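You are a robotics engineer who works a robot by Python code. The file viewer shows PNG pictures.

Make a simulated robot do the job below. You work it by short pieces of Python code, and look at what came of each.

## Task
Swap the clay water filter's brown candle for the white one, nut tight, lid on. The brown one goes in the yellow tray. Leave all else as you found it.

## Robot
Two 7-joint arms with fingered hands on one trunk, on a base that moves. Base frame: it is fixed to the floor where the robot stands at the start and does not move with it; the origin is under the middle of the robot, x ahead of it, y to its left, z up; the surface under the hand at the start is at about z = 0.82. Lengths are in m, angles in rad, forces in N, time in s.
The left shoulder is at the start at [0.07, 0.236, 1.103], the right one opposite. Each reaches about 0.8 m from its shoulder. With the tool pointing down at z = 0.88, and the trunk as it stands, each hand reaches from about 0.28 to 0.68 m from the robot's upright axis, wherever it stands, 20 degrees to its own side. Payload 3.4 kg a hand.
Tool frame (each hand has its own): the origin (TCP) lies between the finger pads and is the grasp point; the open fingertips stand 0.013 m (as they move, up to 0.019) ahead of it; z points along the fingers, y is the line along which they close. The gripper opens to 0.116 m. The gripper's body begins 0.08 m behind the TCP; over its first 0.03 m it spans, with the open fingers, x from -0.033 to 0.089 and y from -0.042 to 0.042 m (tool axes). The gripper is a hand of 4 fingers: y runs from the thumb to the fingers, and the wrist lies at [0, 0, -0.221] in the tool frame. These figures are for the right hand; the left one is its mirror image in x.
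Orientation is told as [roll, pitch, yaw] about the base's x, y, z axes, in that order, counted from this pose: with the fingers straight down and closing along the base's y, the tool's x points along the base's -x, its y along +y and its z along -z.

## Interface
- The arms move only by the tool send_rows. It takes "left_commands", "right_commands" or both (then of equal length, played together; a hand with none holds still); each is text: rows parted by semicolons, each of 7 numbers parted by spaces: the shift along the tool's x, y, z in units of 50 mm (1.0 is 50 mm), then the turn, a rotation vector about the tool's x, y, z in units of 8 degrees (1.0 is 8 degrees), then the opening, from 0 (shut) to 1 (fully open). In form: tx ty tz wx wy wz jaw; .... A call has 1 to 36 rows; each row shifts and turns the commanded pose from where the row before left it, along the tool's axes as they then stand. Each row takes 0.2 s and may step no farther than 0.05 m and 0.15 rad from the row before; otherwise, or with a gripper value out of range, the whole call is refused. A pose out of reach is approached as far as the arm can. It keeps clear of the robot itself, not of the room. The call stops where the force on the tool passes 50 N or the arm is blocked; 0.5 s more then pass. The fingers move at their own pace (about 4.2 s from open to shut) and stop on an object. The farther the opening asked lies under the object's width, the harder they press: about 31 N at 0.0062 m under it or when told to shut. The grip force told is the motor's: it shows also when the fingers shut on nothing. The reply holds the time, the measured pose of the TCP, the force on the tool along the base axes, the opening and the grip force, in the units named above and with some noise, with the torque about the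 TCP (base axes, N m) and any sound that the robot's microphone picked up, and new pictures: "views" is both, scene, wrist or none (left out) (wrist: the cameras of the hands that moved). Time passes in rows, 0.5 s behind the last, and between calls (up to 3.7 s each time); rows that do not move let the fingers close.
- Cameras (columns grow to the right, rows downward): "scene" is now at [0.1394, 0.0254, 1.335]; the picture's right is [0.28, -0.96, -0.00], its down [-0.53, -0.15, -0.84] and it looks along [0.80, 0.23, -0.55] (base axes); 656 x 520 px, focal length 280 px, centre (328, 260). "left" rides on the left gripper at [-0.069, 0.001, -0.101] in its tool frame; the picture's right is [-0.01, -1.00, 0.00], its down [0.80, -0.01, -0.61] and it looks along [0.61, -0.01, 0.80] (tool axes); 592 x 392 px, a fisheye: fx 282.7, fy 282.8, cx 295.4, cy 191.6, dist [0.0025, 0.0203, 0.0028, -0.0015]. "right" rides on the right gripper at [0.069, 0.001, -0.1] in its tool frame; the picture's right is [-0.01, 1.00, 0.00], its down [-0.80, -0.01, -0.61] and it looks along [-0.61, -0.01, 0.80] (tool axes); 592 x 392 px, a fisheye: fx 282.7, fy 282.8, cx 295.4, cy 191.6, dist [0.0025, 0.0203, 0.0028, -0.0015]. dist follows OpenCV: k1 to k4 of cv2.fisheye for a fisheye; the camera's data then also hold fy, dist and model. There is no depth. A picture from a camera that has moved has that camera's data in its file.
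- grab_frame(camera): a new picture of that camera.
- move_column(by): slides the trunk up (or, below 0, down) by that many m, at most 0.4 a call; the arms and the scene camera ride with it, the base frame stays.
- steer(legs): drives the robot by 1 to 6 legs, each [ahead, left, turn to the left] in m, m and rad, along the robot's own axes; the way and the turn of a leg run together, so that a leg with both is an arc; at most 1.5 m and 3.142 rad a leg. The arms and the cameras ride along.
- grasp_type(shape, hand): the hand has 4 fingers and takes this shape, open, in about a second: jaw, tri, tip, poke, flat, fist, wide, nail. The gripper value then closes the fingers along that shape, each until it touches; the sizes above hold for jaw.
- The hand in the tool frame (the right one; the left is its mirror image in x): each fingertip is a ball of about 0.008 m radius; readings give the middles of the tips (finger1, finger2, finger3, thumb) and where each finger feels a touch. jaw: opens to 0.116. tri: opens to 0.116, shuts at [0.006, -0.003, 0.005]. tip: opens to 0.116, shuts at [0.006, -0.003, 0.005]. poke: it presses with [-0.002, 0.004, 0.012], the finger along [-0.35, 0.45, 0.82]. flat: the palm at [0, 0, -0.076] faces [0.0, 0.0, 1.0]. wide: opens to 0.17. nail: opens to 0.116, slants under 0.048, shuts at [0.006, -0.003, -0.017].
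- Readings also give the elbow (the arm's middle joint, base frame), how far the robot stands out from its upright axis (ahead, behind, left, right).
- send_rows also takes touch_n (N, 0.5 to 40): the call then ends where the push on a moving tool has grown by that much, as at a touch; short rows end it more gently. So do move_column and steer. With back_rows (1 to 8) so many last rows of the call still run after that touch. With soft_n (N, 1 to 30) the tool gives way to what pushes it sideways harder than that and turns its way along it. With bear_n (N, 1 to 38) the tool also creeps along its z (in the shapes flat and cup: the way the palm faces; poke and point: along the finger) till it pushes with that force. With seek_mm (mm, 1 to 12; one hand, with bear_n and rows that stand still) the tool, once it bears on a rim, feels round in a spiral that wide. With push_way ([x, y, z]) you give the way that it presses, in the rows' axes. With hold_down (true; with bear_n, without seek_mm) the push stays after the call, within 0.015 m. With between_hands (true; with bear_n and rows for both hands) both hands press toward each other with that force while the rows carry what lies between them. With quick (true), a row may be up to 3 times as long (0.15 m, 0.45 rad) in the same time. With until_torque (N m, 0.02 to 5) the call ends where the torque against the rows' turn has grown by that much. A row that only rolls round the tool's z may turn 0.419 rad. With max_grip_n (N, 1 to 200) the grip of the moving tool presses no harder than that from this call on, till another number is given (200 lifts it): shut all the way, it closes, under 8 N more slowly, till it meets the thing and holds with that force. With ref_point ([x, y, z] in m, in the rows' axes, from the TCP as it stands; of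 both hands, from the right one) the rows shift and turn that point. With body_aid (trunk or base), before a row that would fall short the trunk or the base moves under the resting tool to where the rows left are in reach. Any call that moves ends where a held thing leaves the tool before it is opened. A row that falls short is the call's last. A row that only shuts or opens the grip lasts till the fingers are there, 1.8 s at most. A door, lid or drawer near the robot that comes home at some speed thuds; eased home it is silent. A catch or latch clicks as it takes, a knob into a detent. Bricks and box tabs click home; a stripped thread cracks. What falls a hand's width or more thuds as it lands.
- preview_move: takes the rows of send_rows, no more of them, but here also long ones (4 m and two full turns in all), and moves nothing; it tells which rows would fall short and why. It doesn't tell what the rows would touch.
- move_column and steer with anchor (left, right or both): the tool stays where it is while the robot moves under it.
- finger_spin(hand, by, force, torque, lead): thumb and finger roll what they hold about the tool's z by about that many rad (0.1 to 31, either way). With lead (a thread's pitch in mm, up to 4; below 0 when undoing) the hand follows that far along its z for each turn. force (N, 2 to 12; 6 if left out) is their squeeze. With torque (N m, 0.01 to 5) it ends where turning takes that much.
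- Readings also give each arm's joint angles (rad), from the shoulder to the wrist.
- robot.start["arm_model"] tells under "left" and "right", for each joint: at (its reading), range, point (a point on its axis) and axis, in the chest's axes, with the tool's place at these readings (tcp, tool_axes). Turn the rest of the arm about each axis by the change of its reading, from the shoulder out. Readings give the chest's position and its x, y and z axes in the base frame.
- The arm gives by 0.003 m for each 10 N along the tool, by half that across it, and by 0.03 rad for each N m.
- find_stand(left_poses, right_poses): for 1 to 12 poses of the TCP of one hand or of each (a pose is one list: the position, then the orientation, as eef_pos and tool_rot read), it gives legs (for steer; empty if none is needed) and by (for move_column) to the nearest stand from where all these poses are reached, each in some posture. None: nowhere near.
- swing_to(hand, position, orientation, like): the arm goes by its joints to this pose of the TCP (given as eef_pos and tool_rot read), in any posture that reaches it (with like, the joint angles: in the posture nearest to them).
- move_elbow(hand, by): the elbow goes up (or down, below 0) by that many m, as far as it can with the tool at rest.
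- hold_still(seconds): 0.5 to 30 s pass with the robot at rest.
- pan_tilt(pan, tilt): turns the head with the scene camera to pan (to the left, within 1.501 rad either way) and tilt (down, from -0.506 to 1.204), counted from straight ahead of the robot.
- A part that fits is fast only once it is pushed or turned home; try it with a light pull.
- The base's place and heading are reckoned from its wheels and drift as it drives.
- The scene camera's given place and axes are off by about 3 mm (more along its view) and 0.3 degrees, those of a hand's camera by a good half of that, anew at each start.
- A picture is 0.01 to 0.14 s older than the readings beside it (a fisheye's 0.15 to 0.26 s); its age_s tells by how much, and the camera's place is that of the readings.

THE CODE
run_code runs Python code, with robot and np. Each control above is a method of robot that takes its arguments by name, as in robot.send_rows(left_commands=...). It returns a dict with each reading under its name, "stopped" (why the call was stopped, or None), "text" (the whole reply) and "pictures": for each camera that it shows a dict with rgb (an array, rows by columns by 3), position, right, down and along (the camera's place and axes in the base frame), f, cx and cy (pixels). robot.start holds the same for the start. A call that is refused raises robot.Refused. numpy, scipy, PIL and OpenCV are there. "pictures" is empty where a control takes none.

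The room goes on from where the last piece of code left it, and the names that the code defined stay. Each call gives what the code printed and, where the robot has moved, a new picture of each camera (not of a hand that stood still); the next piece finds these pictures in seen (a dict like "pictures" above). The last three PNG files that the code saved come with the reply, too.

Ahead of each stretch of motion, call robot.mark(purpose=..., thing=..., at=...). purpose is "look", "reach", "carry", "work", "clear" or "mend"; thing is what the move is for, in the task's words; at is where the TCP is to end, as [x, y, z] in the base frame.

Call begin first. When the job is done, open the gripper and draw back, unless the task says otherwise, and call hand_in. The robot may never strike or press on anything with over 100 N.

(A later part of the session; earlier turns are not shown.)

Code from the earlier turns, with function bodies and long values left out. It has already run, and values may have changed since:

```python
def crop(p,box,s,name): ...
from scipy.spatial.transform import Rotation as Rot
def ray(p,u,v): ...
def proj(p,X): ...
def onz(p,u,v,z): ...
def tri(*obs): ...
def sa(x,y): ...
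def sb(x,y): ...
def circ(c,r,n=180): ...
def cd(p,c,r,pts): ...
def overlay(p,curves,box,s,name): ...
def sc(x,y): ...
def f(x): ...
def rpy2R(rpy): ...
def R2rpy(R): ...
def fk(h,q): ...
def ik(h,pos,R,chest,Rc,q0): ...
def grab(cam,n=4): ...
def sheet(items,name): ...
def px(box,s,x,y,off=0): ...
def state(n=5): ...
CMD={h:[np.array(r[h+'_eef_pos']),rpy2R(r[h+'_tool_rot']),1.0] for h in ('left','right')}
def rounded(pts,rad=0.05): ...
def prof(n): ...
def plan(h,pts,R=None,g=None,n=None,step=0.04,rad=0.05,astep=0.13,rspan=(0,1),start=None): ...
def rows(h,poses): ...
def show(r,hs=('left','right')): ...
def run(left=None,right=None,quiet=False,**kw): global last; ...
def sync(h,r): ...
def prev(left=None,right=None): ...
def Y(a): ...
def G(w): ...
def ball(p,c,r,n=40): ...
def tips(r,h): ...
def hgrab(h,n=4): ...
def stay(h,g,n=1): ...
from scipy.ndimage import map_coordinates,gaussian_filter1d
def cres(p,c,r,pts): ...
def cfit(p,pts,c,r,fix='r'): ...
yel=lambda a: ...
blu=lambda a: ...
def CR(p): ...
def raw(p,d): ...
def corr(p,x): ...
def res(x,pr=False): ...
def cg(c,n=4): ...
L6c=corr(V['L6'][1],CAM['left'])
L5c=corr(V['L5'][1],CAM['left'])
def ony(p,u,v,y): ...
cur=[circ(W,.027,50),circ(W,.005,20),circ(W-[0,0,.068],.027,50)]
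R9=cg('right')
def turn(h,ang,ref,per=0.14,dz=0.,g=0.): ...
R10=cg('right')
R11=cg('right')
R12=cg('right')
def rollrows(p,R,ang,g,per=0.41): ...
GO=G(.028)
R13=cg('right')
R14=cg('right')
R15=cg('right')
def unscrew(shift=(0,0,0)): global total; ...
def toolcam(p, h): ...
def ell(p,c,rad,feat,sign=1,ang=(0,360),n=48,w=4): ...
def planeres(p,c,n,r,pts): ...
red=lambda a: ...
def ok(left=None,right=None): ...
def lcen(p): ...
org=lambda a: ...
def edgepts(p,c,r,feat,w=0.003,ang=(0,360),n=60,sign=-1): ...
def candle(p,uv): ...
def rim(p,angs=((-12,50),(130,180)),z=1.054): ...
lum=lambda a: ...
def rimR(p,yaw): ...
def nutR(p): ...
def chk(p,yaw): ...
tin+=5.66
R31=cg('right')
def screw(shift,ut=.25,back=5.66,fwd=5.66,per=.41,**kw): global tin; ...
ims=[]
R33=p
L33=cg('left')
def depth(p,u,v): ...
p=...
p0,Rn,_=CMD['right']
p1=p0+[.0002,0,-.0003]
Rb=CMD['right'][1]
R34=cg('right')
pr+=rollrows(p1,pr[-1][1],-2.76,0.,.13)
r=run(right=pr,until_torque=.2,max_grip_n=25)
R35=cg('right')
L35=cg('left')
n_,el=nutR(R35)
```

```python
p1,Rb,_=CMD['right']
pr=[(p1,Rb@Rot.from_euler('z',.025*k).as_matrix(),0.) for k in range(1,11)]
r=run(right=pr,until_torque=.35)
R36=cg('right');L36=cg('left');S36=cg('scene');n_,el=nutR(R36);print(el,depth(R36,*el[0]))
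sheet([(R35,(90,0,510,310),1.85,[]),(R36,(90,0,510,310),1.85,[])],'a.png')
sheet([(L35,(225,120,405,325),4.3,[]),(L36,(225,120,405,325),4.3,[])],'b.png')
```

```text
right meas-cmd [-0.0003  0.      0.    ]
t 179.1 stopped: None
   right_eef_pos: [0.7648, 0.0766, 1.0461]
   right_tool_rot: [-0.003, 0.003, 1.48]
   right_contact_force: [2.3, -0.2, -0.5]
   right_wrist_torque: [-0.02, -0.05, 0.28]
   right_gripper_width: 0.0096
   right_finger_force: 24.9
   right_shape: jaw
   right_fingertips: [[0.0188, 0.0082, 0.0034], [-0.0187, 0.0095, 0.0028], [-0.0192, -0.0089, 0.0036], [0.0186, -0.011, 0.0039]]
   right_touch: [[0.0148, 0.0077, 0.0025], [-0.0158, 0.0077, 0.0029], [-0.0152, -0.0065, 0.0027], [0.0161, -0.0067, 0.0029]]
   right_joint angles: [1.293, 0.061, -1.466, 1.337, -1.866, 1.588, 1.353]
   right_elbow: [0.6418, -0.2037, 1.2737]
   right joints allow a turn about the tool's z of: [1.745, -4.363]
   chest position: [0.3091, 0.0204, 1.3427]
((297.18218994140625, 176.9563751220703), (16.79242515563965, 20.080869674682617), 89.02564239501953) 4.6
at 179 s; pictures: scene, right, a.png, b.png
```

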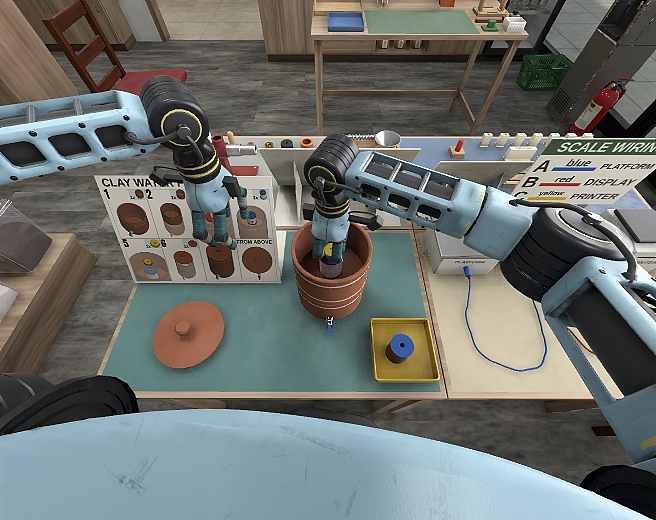

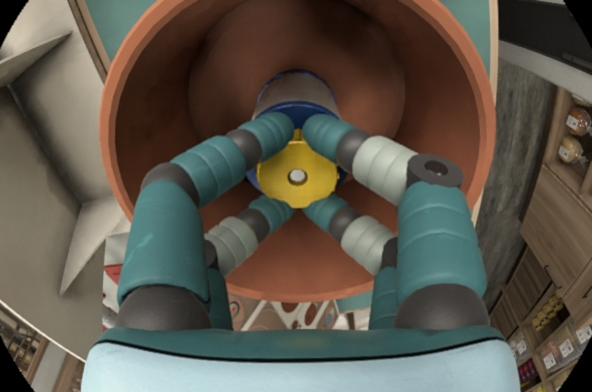

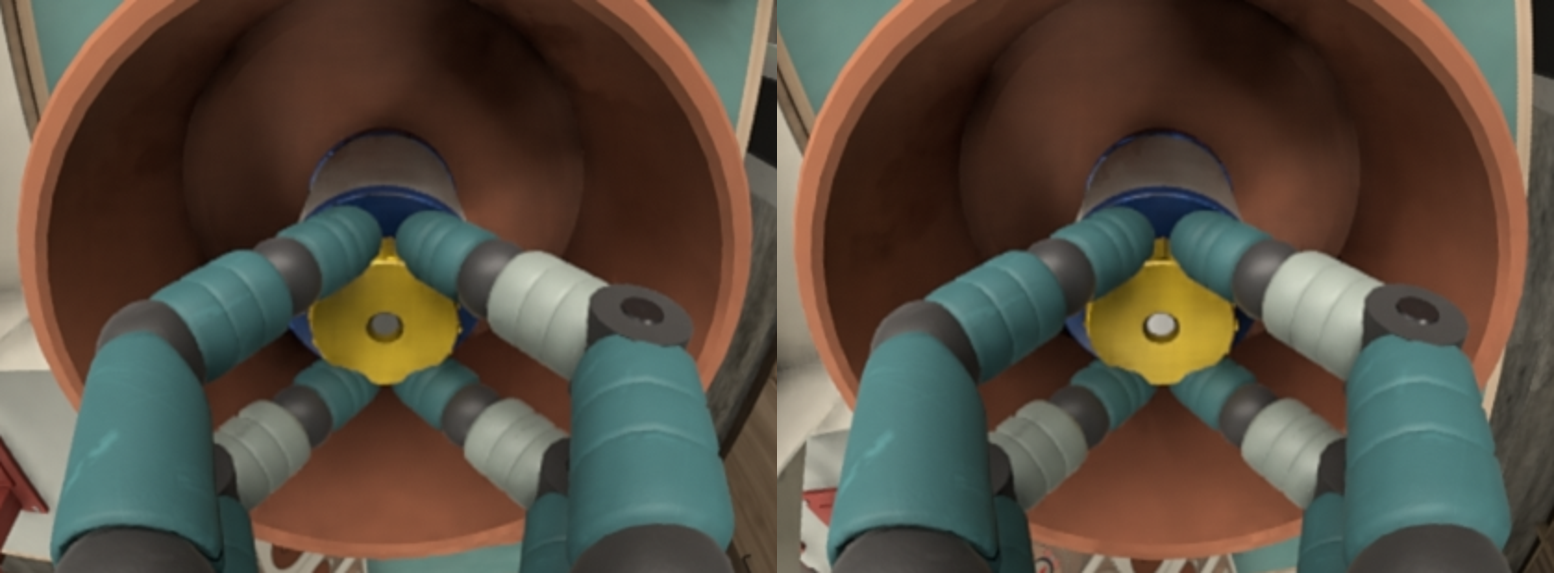

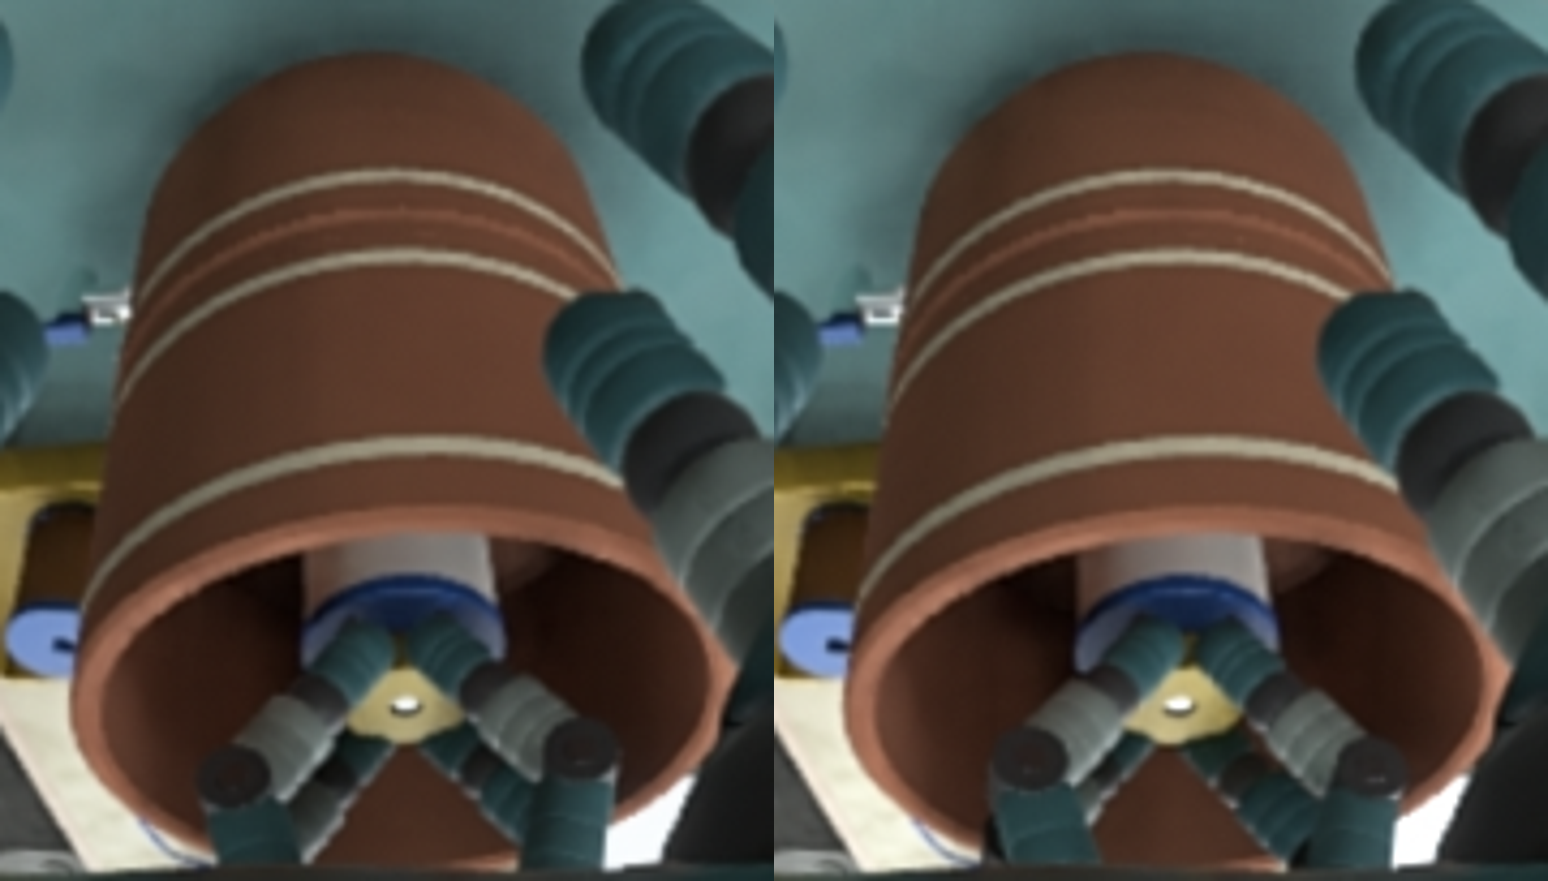

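```python
def facets(p,yaw,nm,rr=.0785,z=1.0545,feat=lum,sign=1,angs=((88,150),(-150,-88)),plot=None):
    f_,_=rimR(p,yaw);c=np.r_[f_[0][:2],z];a0=np.degrees(yaw);A=[];D=[]
    for a,b in angs:
        e=edgepts(p,c,rr,feat,w=.003,ang=(a0+a,a0+b),n=300,sign=sign)
        X=np.array([onz(p,u,v,z)[:2]-c[:2] for u,v in e]);th=np.unwrap(np.arctan2(X[:,1],X[:,0]));d=np.hypot(*X.T)
        m=np.ones(len(d),bool)
        for _ in range(4):
            res_=d-np.polyval(np.polyfit(th[m]-th.mean(),d[m],4),th-th.mean());m=np.abs(res_)<max(2.5*np.median(np.abs(res_))*1.48,.0002)
        A+=list(th[m]);D+=list(res_[m])
    A=np.array(A);D=np.array(D);ks=np.arange(16,100);Z=np.array([np.mean(D*np.exp(1j*k*A))*2 for k in ks])
    top=np.argsort(-np.abs(Z))[:4]
    print(nm,len(A),round(D.std()*1e3,3),[(int(ks[i]),round(abs(Z[i])*1e3,3),round(float(np.degrees(np.angle(Z[i]))),0)) for i in top]);return ks,Z
Zs={}
for nm,p,yaw in (('R9',R9,0),('R10',R10,.415),('R11',R11,2.163),('R12',R12,-.62),('R13',R13,0),('R33',R33,0),('R34',R34,-.62),('R35',R35,1.713),('R36',R36,1.48)):
    Zs[nm]=facets(p,yaw,nm)
sheet([(R35,(90,0,220,200),6,[]),(R36,(90,0,220,200),6,[])],'a.png')
```

```text
R9 600 0.07 [(48, np.float64(0.062), 12.0), (45, np.float64(0.047), 13.0), (51, np.float64(0.039), 11.0), (47, np.float64(0.037), -173.0)]
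R10 600 0.073 [(48, np.float64(0.066), 48.0), (51, np.float64(0.053), 117.0), (45, np.float64(0.037), -19.0), (47, np.float64(0.035), -163.0)]
R11 600 0.077 [(48, np.float64(0.066), 23.0), (47, np.float64(0.053), 81.0), (45, np.float64(0.045), 7.0), (50, np.float64(0.044), 100.0)]
R12 598 0.077 [(47, np.float64(0.065), -95.0), (48, np.float64(0.064), 39.0), (50, np.float64(0.053), 147.0), (45, np.float64(0.042), 149.0)]
R13 528 0.076 [(48, np.float64(0.058), -10.0), (47, np.float64(0.053), 169.0), (51, np.float64(0.044), -8.0), (95, np.float64(0.037), 155.0)]
R33 594 0.069 [(48, np.float64(0.062), -123.0), (47, np.float64(0.039), 48.0), (51, np.float64(0.038), -118.0), (45, np.float64(0.036), -126.0)]
R34 507 0.082 [(48, np.float64(0.069), -22.0), (49, np.float64(0.049), 129.0), (51, np.float64(0.049), -118.0), (45, np.float64(0.048), 77.0)]
R35 598 0.076 [(48, np.float64(0.072), -5.0), (45, np.float64(0.046), 65.0), (47, np.float64(0.043), 79.0), (50, np.float64(0.042), -1.0)]
R36 599 0.068 [(48, np.float64(0.06), -51.0), (47, np.float64(0.052), 44.0), (50, np.float64(0.046), -55.0), (45, np.float64(0.04), 49.0)]
at 179 s; pictures: a.png
```

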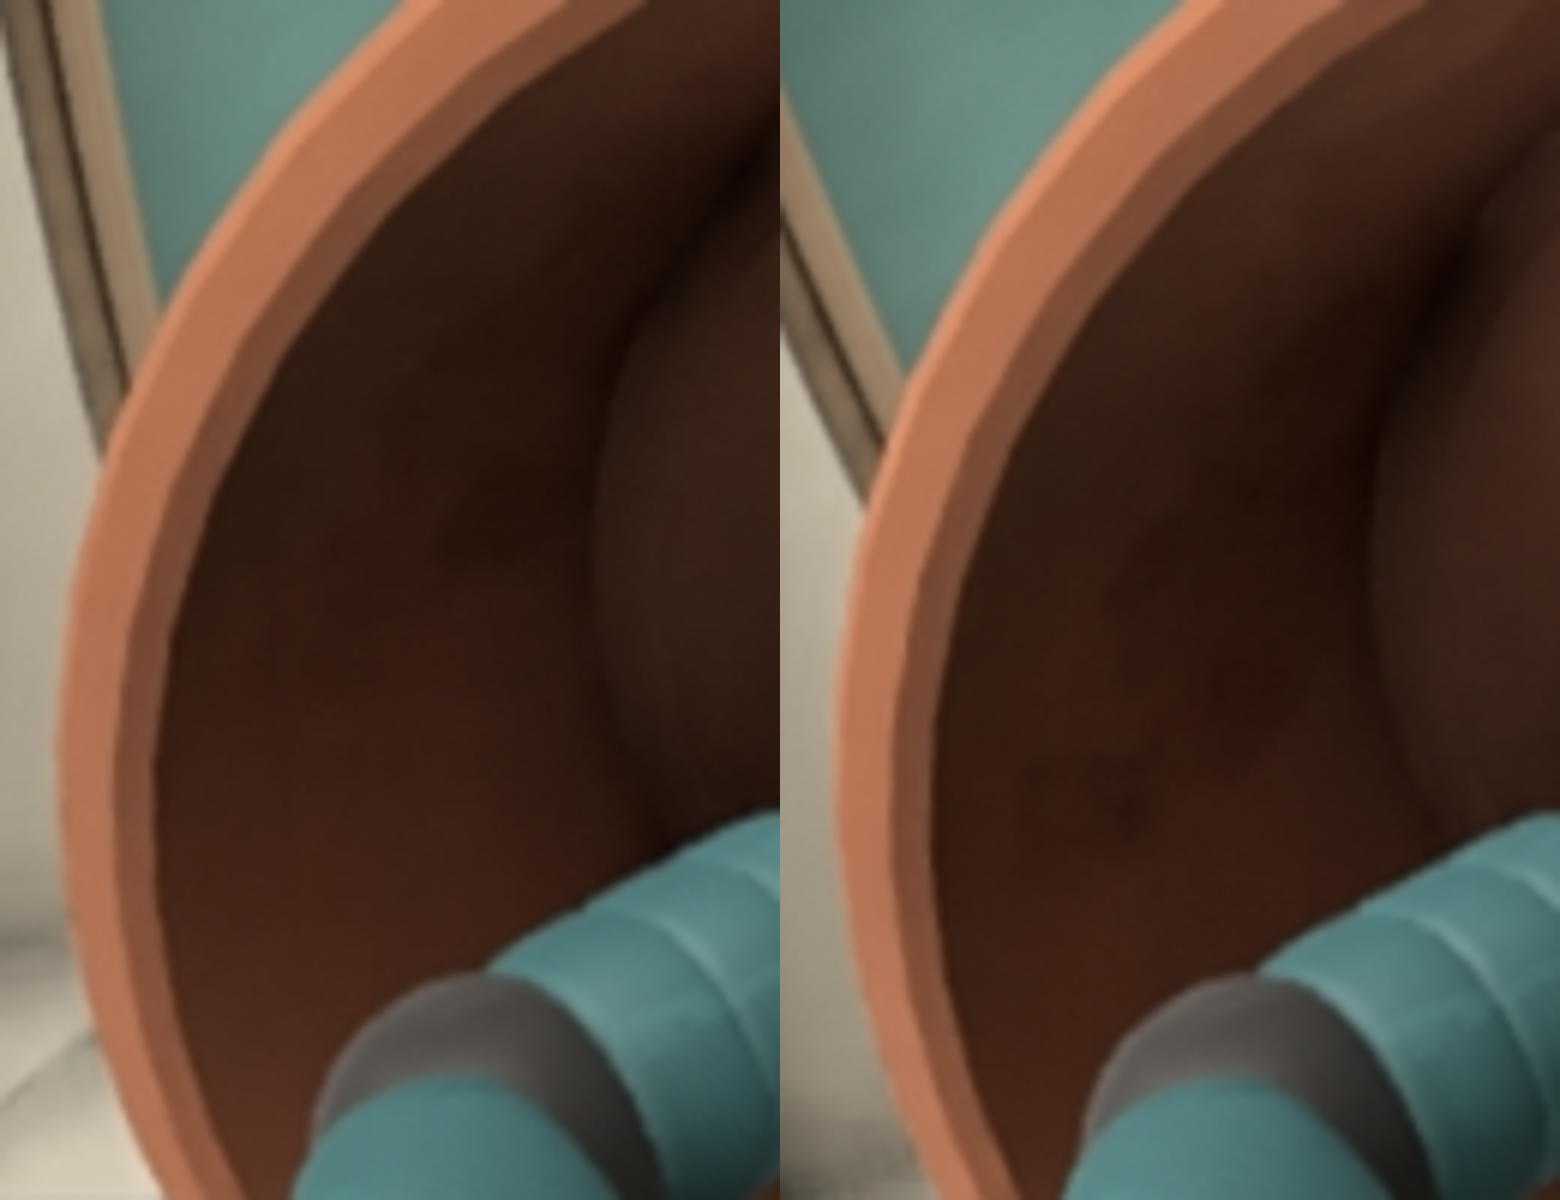

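```python
p1,Rb,_=CMD['right']
pr=[(p1,Rb@Rot.from_euler('z',.0235*k).as_matrix(),0.) for k in range(1,4)]
r=run(right=pr,until_torque=.25)
R37=cg('right');L37=cg('left')
facets(R37,r['right_tool_rot'][2],'R37')
sheet([(R35,(245,120,350,220),5,[]),(R36,(245,120,350,220),5,[]),(R37,(245,120,350,220),5,[])],'a.png')
```

```text
right meas-cmd [-0.0017 -0.0006 -0.0004]
t 181.3 stopped: None
   right_eef_pos: [0.7634, 0.076, 1.0457]
   right_tool_rot: [-0.004, 0.001, 1.404]
   right_contact_force: [0.9, 1.4, -1.2]
   right_wrist_torque: [0.05, -0.03, 0.3]
   right_gripper_width: 0.01
   right_finger_force: 24.9
   right_shape: jaw
   right_fingertips: [[0.0188, 0.0082, 0.0034], [-0.0187, 0.0095, 0.0028], [-0.0192, -0.0089, 0.0036], [0.0186, -0.011, 0.0039]]
   right_touch: [[0.015, 0.0082, 0.0027], [-0.0148, 0.0074, 0.0028], [-0.0153, -0.0073, 0.0034], [0.0165, -0.0076, 0.0031]]
   right_joint angles: [1.29, 0.063, -1.463, 1.344, -1.873, 1.592, 1.433]
   right_elbow: [0.64, -0.2066, 1.2703]
   right joints allow a turn about the tool's z of: [1.571, -4.363]
   chest position: [0.3093, 0.0201, 1.3441]
R37 598 0.069 [(48, np.float64(0.064), 174.0), (51, np.float64(0.05), 56.0), (50, np.float64(0.04), 162.0), (47, np.float64(0.035), -91.0)]
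at 181 s; pictures: scene, right, a.png
```

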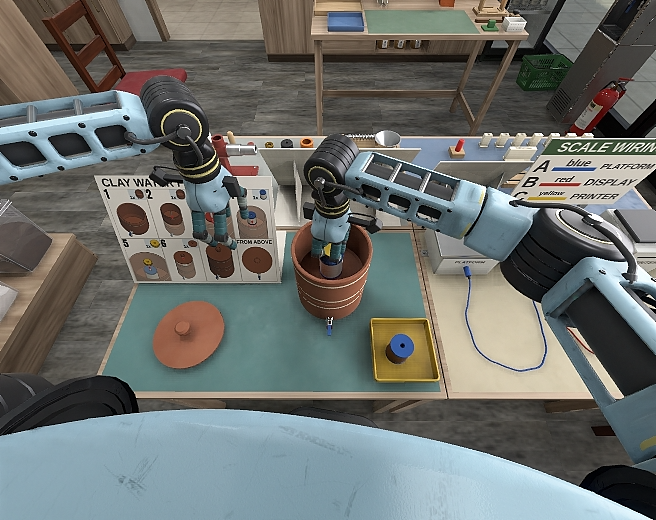

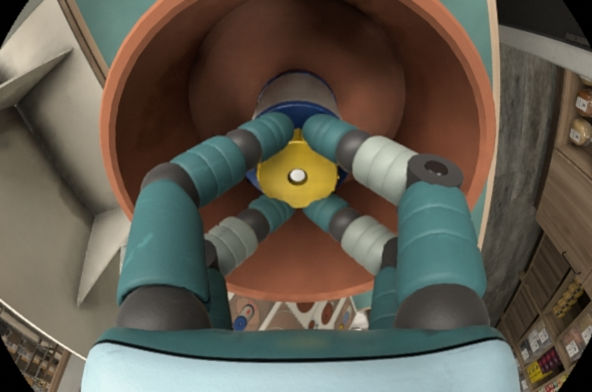

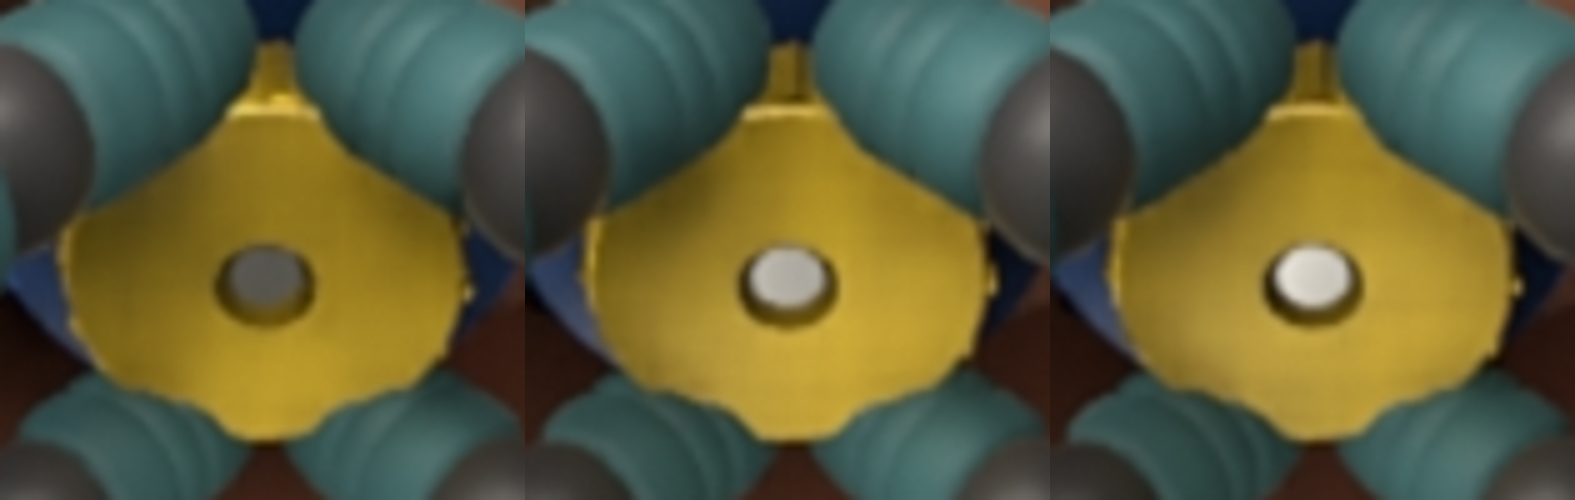

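```python
p1,Rb,_=CMD['right']
pr=[(p1,Rb,0.)]*3+[(p1,Rb@Rot.from_euler('z',.025*k).as_matrix(),0.) for k in range(1,9)]
r=run(right=pr,until_torque=.25,bear_n=12,hold_down=True)
R38=cg('right');L38=cg('left')
facets(R38,r['right_tool_rot'][2],'R38')
sheet([(R10,(245,120,350,220),5,[]),(R37,(245,120,350,220),5,[]),(R38,(245,120,350,220),5,[])],'a.png')
sheet([(L37,(270,235,370,325),7,[]),(L38,(270,235,370,325),7,[])],'b.png')
```

```text
right meas-cmd [-0.0028 -0.0006 -0.0012]
t 185.0 stopped: None
   right_eef_pos: [0.7623, 0.076, 1.0449]
   right_tool_rot: [-0.011, -0.004, 1.216]
   right_contact_force: [2.3, -1.5, 12.5]
   right_still pressing with: 12
   right_wrist_torque: [-0.02, -0.02, 0.42]
   right_gripper_width: 0.0112
   right_finger_force: 25.5
   right_shape: jaw
   right_fingertips: [[0.0191, 0.0085, 0.0016], [-0.0187, 0.0095, 0.0028], [-0.0192, -0.0089, 0.0036], [0.0186, -0.011, 0.0039]]
   right_touch: [[0.0155, 0.0071, 0.0026], [-0.0145, 0.0069, 0.0032], [-0.0145, -0.0068, 0.0032], [0.0166, -0.0064, 0.0027]]
   right_joint angles: [1.278, 0.061, -1.452, 1.339, -1.892, 1.592, 1.614]
   right_elbow: [0.6373, -0.2051, 1.2661]
   right joints allow a turn about the tool's z of: [1.396, -4.538]
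   chest position: [0.3063, 0.0187, 1.3444]
R38 598 0.07 [(48, np.float64(0.062), 151.0), (47, np.float64(0.055), -106.0), (50, np.float64(0.049), 115.0), (45, np.float64(0.044), -70.0)]
at 185 s; pictures: scene, right, a.png, b.png
```

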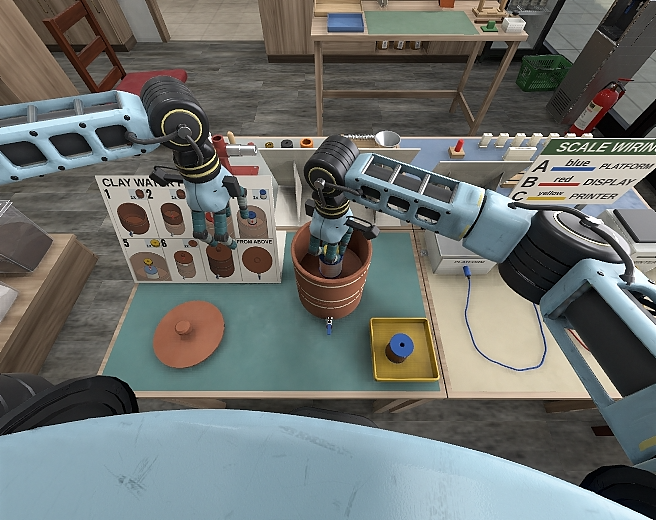

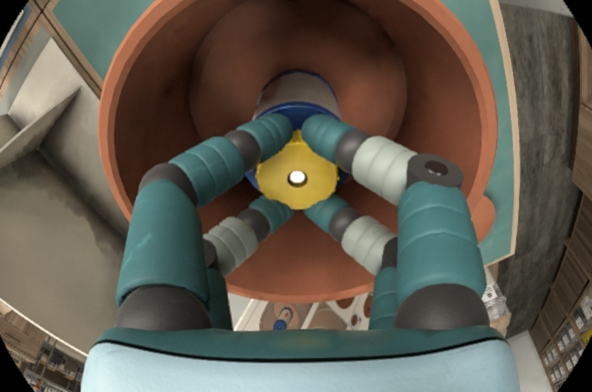

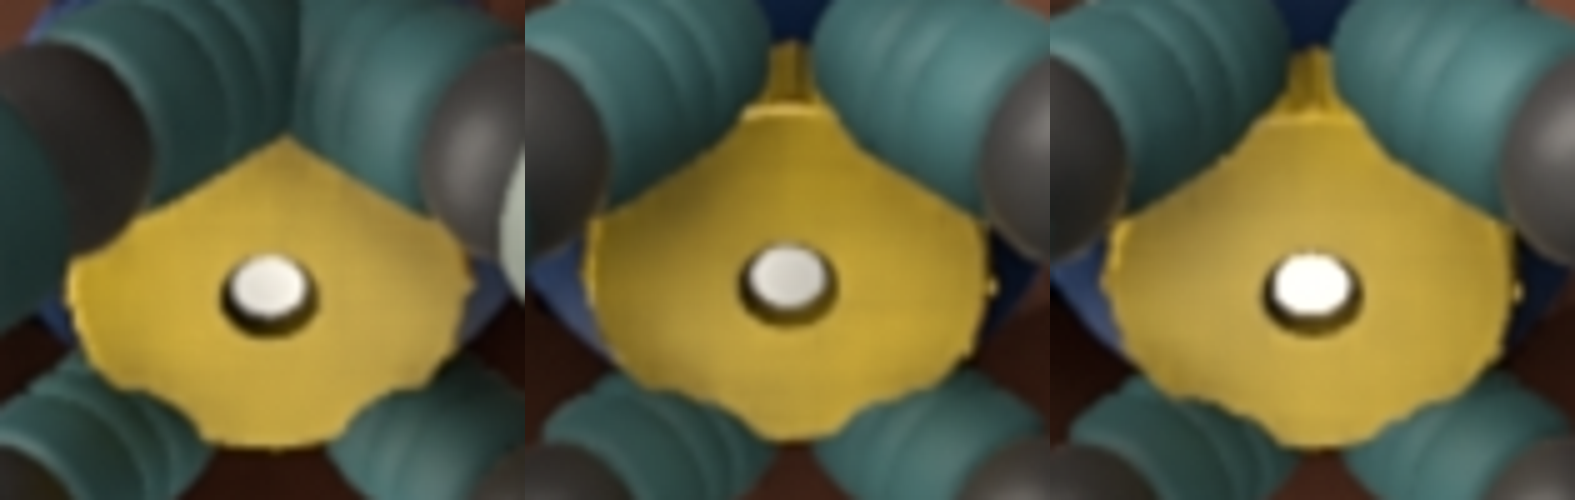

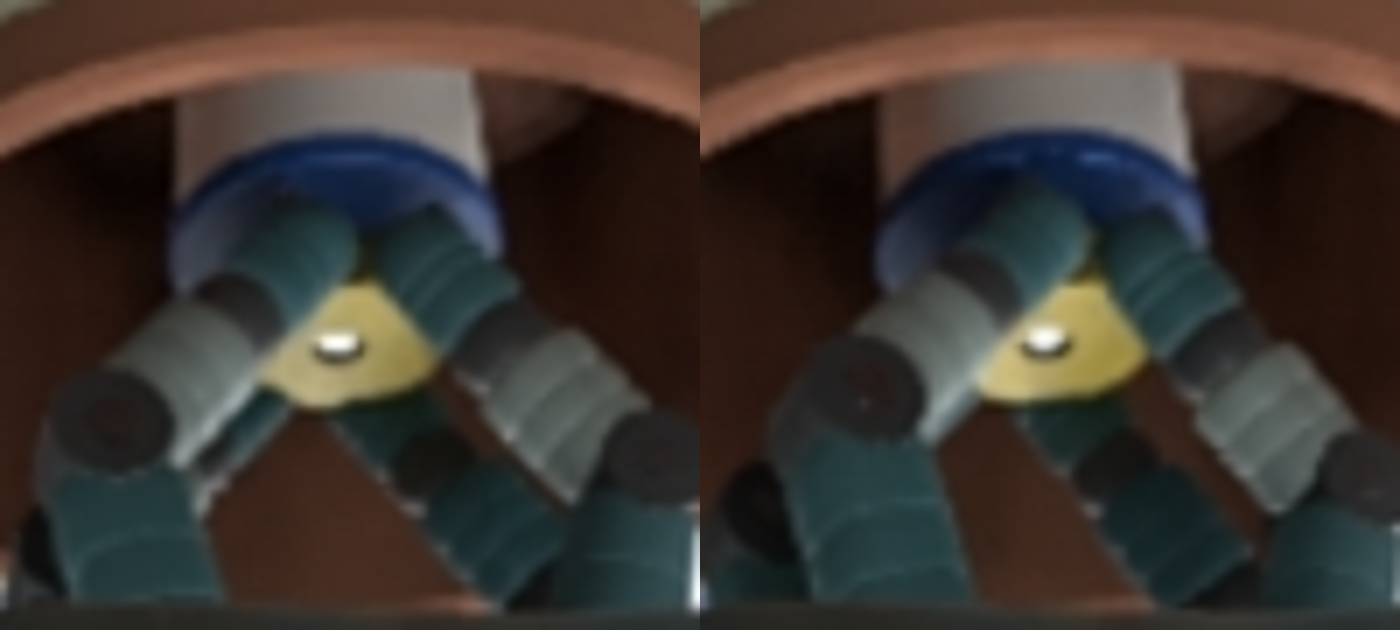

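```python
p0,Rb,_=CMD['right'];print(r['left_eef_pos']);CMD['left'][0]=np.array(r['left_eef_pos'])
robot.mark(purpose='clear',thing='nut',at=[.70,-.20,1.16])
r=run(right=[(p0+[0,0,.0015],Rb,G(.034))]*2)
assert r['right_gripper_width']>.028
robot.mark(purpose='reach',thing='lid',at=[.60,.421,.873])
pr=plan('right',[p0+[0,0,.095],(.70,-.20,1.16)],g=G(.034),rad=.045,step=.036)
pr=[(p,R_,g if i<3 else G(.08)) for i,(p,R_,g) in enumerate(pr)]
pl=plan('left',[(.6005,.421,1.01),(.6005,.421,.912)],g=G(.05),rad=.07,step=.036)
ok(pl,pr);r=run(pl,pr)
L39=cg('left');R39=cg('right');S39=cg('scene')
c0=np.array([.6005,.421,.835]);e=np.vstack([edgepts(L39,c0,.0865,org,w=.006,ang=a,n=25) for a in ((0,40),(140,180),(255,285))]);cl_=cfit(L39,e,c0,.0865);print(cl_,lcen(L39))
sheet([(L39,(150,0,450,260),3.3,[circ(cl_[0],.0865),circ(cl_[0]+[0,0,.046],.0129,30)]),(S39,(290,200,370,345),6,[])],'a.png')
sheet([(R39,(210,130,400,320),5,[])],'b.png')
```

```text
[0.7334, 0.27, 1.1229]
right meas-cmd [ 0.0012  0.0004 -0.0059]
t 186.9 stopped: None
   right_eef_pos: [0.7635, 0.0764, 1.0405]
   right_tool_rot: [-0.004, -0.003, 1.195]
   right_contact_force: [1.9, 0.9, 3.6]
   right_wrist_torque: [0.0, -0.02, 0.03]
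   right_gripper_width: 0.0318
   right_finger_force: 5.1
   right_shape: jaw
   right_fingertips: [[0.0183, 0.0187, 0.0025], [-0.0186, 0.0203, 0.0028], [-0.0197, -0.0227, 0.0039], [0.018, -0.0222, 0.0038]]
   right_touch: [[0.0145, 0.0205, 0.0121], [-0.015, 0.021, 0.0111], [-0.0157, -0.024, 0.0122], [0.0145, -0.0235, 0.0124]]
   right_joint angles: [1.271, 0.061, -1.454, 1.339, -1.89, 1.59, 1.634]
   right_elbow: [0.6406, -0.206, 1.2673]
   right joints allow a turn about the tool's z of: [1.396, -4.538]
   chest position: [0.3087, 0.0189, 1.3433]
left meas-cmd [-0.0005 -0.0008 -0.0029]
right meas-cmd [-0.0042 -0.0001 -0.006 ]
t 190.2 stopped: None
   left_eef_pos: [0.6, 0.4202, 0.9091]
   left_tool_rot: [-0.003, 0.001, 1.574]
   left_contact_force: [-0.2, -0.4, 0.6]
   left_wrist_torque: [-0.02, 0.0, 0.04]
   left_gripper_width: 0.0493
   left_finger_force: 0.1
   left_shape: jaw
   left_fingertips: [[-0.0185, 0.0332, 0.0046], [0.0187, 0.0328, 0.0048], [0.0195, -0.0332, 0.0047], [-0.0183, -0.033, 0.0043]]
   left_joint angles: [1.431, 1.593, -2.187, 2.051, -1.979, 0.911, 0.599]
   left_elbow: [0.39, 0.53, 1.3284]
   right_eef_pos: [0.6958, -0.2001, 1.154]
   right_tool_rot: [-0.004, -0.003, 1.195]
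   right_contact_force: [-0.7, -0.1, 0.7]
   right_wrist_torque: [-0.03, 0.0, -0.02]
   right_gripper_width: 0.0808
   right_finger_force: 0.1
   right_shape: jaw
   right_fingertips: [[0.019, 0.0479, 0.0044], [-0.0188, 0.0476, 0.005], [-0.0194, -0.0481, 0.0047], [0.019, -0.048, 0.0047]]
   right_joint angles: [1.34, 1.091, -1.215, 2.176, -1.576, 1.752, 1.443]
   right_elbow: [0.5248, -0.4491, 1.319]
   left joints allow a turn about the tool's z of: [3.491, -2.269]
   right joints allow a turn about the tool's z of: [1.571, -4.363]
   chest position: [0.3065, 0.0187, 1.3453]
(array([0.5985, 0.4208, 0.8351]), 0.0865, np.float64(0.00014052127329532754)) [0.5987 0.4191 0.905 ]
at 190 s; pictures: scene, right, left, a.png, b.png
```

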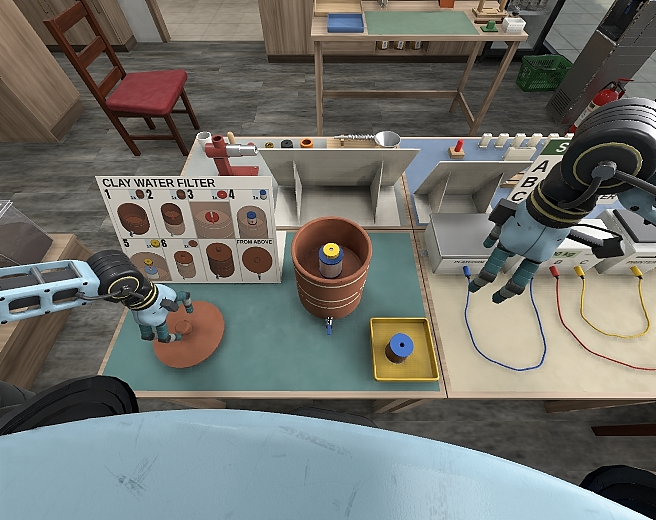

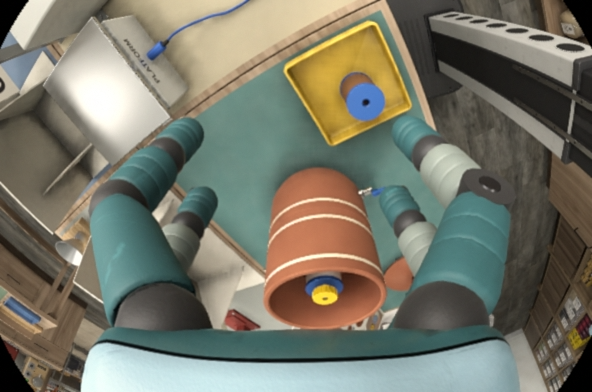

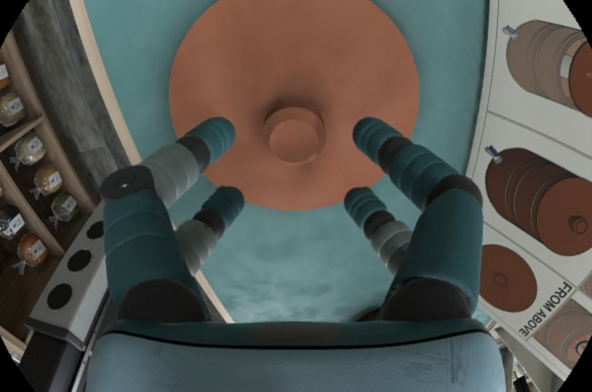

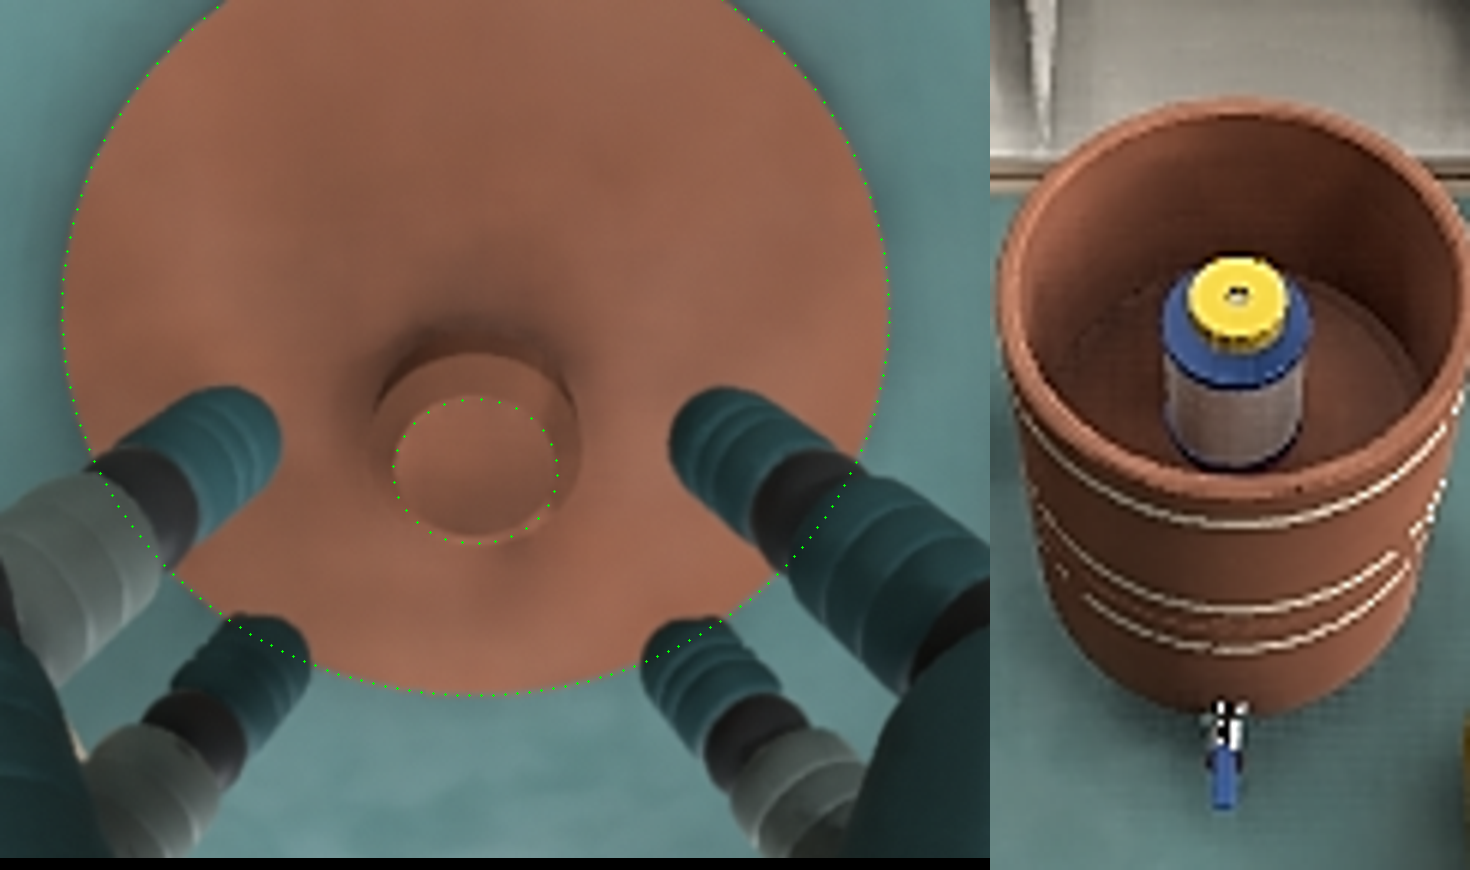

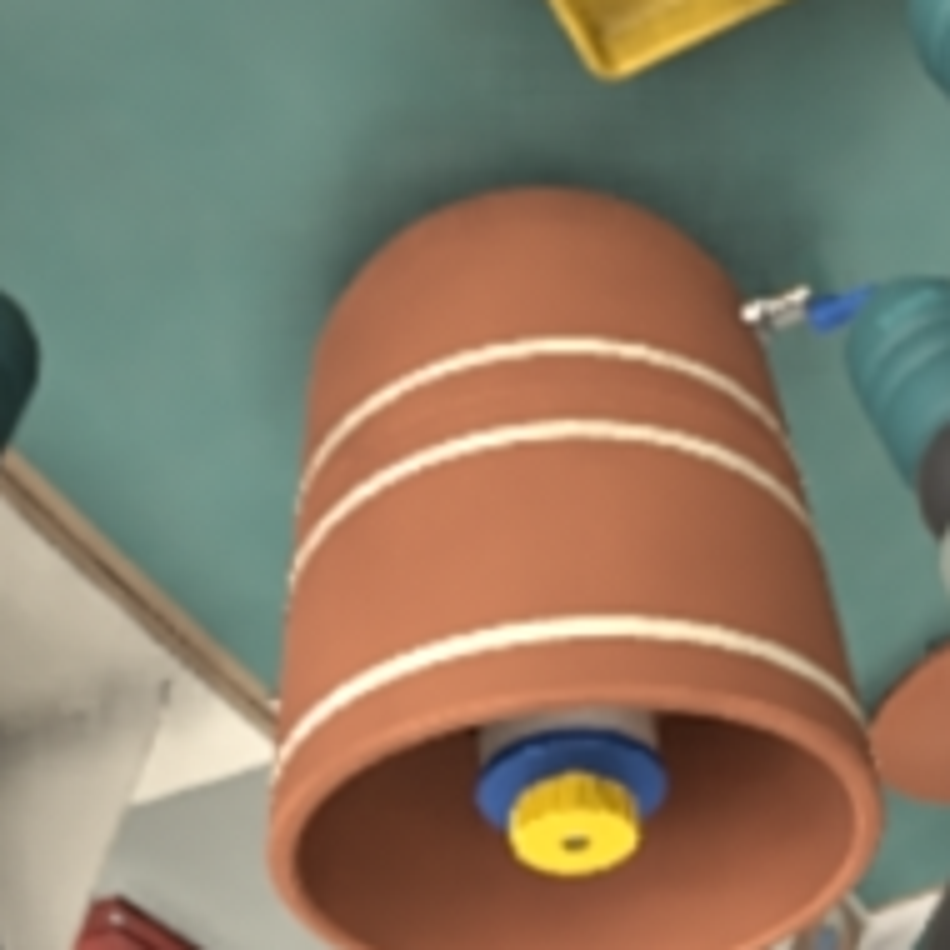

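```python
NP=tri((S39,*px((290,200),6,1238,295,990)),(R39,*px((210,130),5,575,843)));print(NP)
tgt=CMD['left'][0]+[0,.0018,-.0335]
pl=plan('left',[tgt],g=G(.034),n=5);pl+=[(tgt,pl[-1][1],0.)]
r=run(pl,max_grip_n=25)
assert .008<r['left_gripper_width']<.02 and '-,' not in r['text']
off=CMD['left'][0]-np.array(r['left_eef_pos']);print(off)
robot.mark(purpose='carry',thing='lid',at=[.7635,.077,1.103])
top=np.array([.7635,.0772,1.121])+[0,0,off[2]]
pl=plan('left',[tgt+[0,0,.265],top+[0,0,.035],top],rad=[.13,.03],step=.035)
pl=[(tgt+[0,0,.004],pl[0][1],0.)]+pl
print(np.array([p[0] for p in pl]));ok(pl)
r=run(pl)
L40=cg('left');R40=cg('right');S40=cg('scene')
c0=np.array([.7635,.078,1.082]);e=np.vstack([edgepts(L40,c0,.0865,org,w=.007,ang=a,n=25) for a in ((5,45),(135,175),(255,285))]);cl_=cfit(L40,e,c0,.0865);print(cl_,lcen(L40))
cur=[circ(cl_[0],.0865)]
sheet([(R40,(240,200,410,335),5,cur),(S40,(280,195,380,325),6,cur)],'b.png')
```

```text
(array([0.7637, 0.0781, 1.0472]), [0.0010715905624381458, 0.0010715905624381218])
left meas-cmd [ 0.0003 -0.0005 -0.0022]
t 193.5 stopped: None
   left_eef_pos: [0.6008, 0.4223, 0.8763]
   left_tool_rot: [-0.003, 0.003, 1.574]
   left_contact_force: [-1.1, 0.0, 0.0]
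   left_wrist_torque: [-0.07, -0.02, -0.02]
   left_gripper_width: 0.0076
   left_finger_force: 17.4
   left_shape: jaw
   left_fingertips: [[-0.0188, 0.0077, 0.0033], [0.0192, 0.0171, 0.0041], [0.0189, -0.0164, 0.0043], [-0.0206, -0.0019, 0.0012]]
   left_touch: [[-0.0168, 0.0051, 0.0025], [0.0143, 0.0134, 0.0045], [0.0151, -0.0124, 0.004], -]
   left_joint angles: [1.361, 1.489, -2.222, 1.944, -1.991, 0.791, 0.635]
   left_elbow: [0.4122, 0.525, 1.3181]
   left joints allow a turn about the tool's z of: [3.665, -2.269]
   chest position: [0.3063, 0.019, 1.3453]
Traceback (most recent call last):
  File "code53", line 6, in <module>
    assert .008<r['left_gripper_width']<.02 and '-,' not in r['text']
           ^^^^^^^^^^^^^^^^^^^^^^^^^^^^^^^^^^^^^^^^^^^^^^^^^^^^^^^^^^
AssertionError
at 194 s; pictures: scene, left
```

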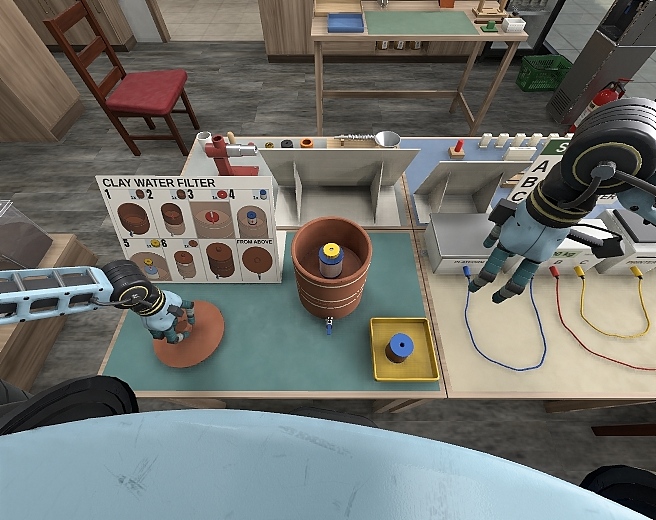

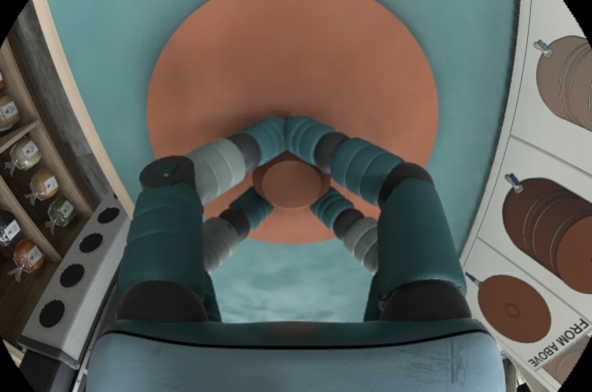

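```python
L40=cg('left')
def lidfit(p,c0,a0=0):
    e=np.vstack([edgepts(p,c0,.0865,org,w=.006,ang=(a+a0,b+a0),n=25) for a,b in ((8,45),(135,172),(258,282))]);return cfit(p,e,c0,.0865)
c=lidfit(L40,np.array([.5985,.4208,.835]));print(c,lcen(L40),c[0]-lcen(L40))
c=lidfit(L5c,np.array([.7665,.079,1.064]),-90);print(c,lcen(L5c),c[0]-lcen(L5c))
c=lidfit(L6c,np.array([.599,.422,.856]),-90);print(c,lcen(L6c),c[0]-lcen(L6c))
sheet([(L5c,(225,100,365,240),5.5,[]),(L40,(225,100,365,240),5.5,[])],'a.png')
```

```text
(array([0.599 , 0.4208, 0.8347]), 0.0865, np.float64(0.00011362206069305288)) [0.5999 0.4228 0.8704] [-0.001  -0.0019 -0.0357]
(array([0.7666, 0.0777, 1.0663]), 0.0865, np.float64(0.00018058659253075221)) [0.7658 0.0781 1.101 ] [ 0.0009 -0.0004 -0.0347]
(array([0.6003, 0.4208, 0.8577]), 0.0865, np.float64(0.0001799872833363121)) [0.5982 0.4217 0.8929] [ 0.0022 -0.0009 -0.0352]
at 194 s; pictures: a.png
```

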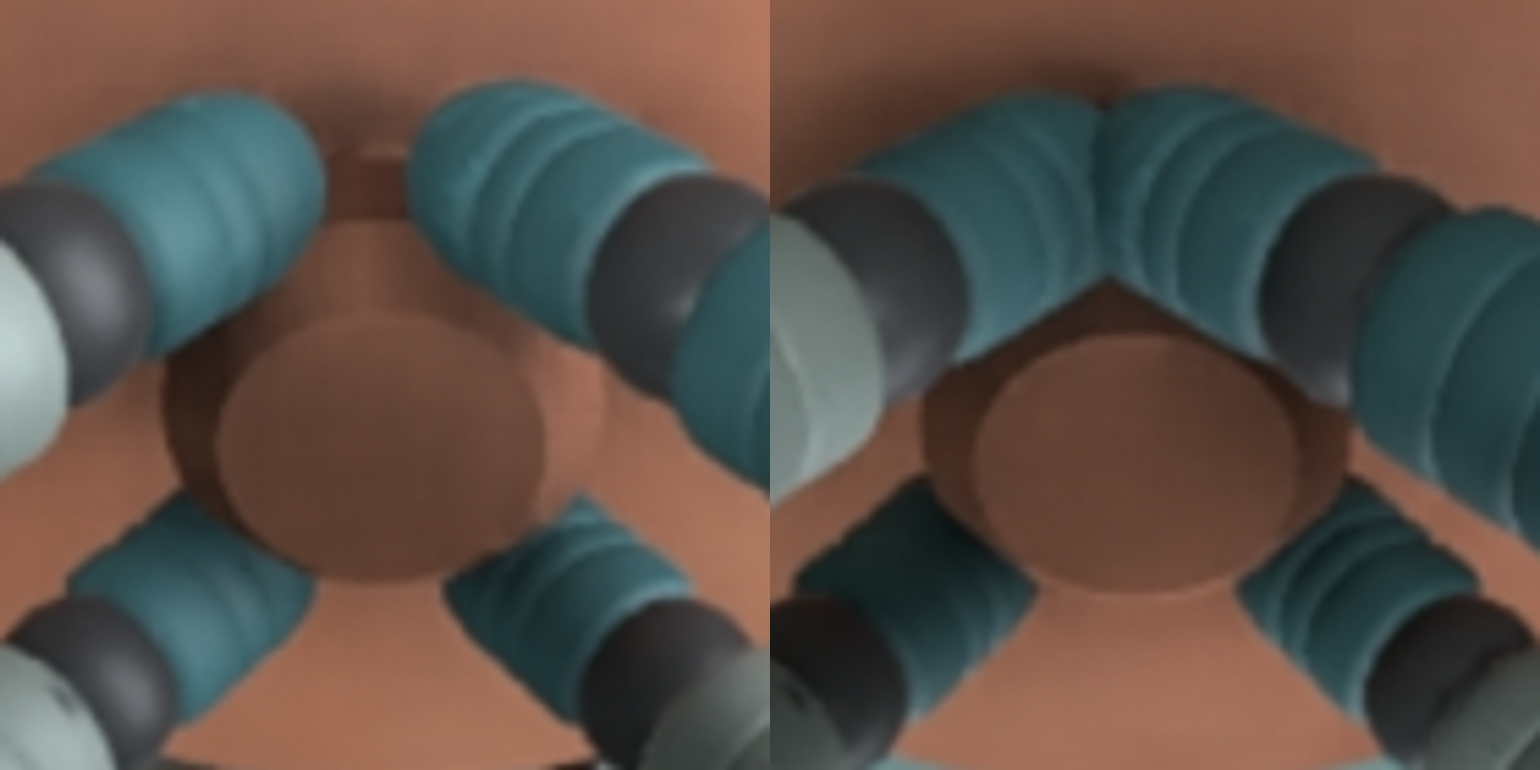

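```python
robot.mark(purpose='mend',thing='lid',at=[.60,.4203,.8738])
p0,Rl,_=CMD['left'];tgt=p0+[-.0009,-.002,-.0026]
r=run([(p0,Rl,G(.028)),(tgt,Rl,G(.028)),(tgt,Rl,G(.028)),(tgt,Rl,0.),(tgt,Rl,0.)],max_grip_n=25)
L41=cg('left');c=lidfit(L41,np.array([.5985,.4208,.835]));print(c,lcen(L41),c[0]-lcen(L41))
```

```text
left meas-cmd [ 0.002  -0.0001 -0.0023]
t 197.6 stopped: None
   left_eef_pos: [0.6016, 0.4207, 0.8736]
   left_tool_rot: [-0.001, 0.005, 1.575]
   left_contact_force: [-0.5, 0.5, 0.6]
   left_mean force: [-0.53, 0.08, -0.07]
   left_wrist_torque: [-0.08, 0.0, -0.05]
   left_gripper_width: 0.0135
   left_finger_force: 25.0
   left_shape: jaw
   left_fingertips: [[-0.0191, 0.0102, 0.0031], [0.0198, 0.0129, 0.0043], [0.0185, -0.0152, 0.0041], [-0.0199, -0.0091, 0.0028]]
   left_touch: [[-0.0147, 0.0071, 0.0032], [0.0144, 0.0091, 0.0038], [0.0155, -0.0126, 0.0038], [-0.0163, -0.0075, 0.0013]]
   left_joint angles: [1.356, 1.482, -2.222, 1.941, -1.991, 0.785, 0.641]
   left_elbow: [0.4152, 0.526, 1.3162]
   left joints allow a turn about the tool's z of: [3.665, -2.269]
   chest position: [0.3068, 0.0191, 1.3453]
(array([0.6014, 0.4226, 0.835 ]), 0.0865, np.float64(0.0001450398606060073)) [0.6003 0.4226 0.869 ] [ 0.0011  0.     -0.034 ]
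at 198 s; pictures: scene, left
```

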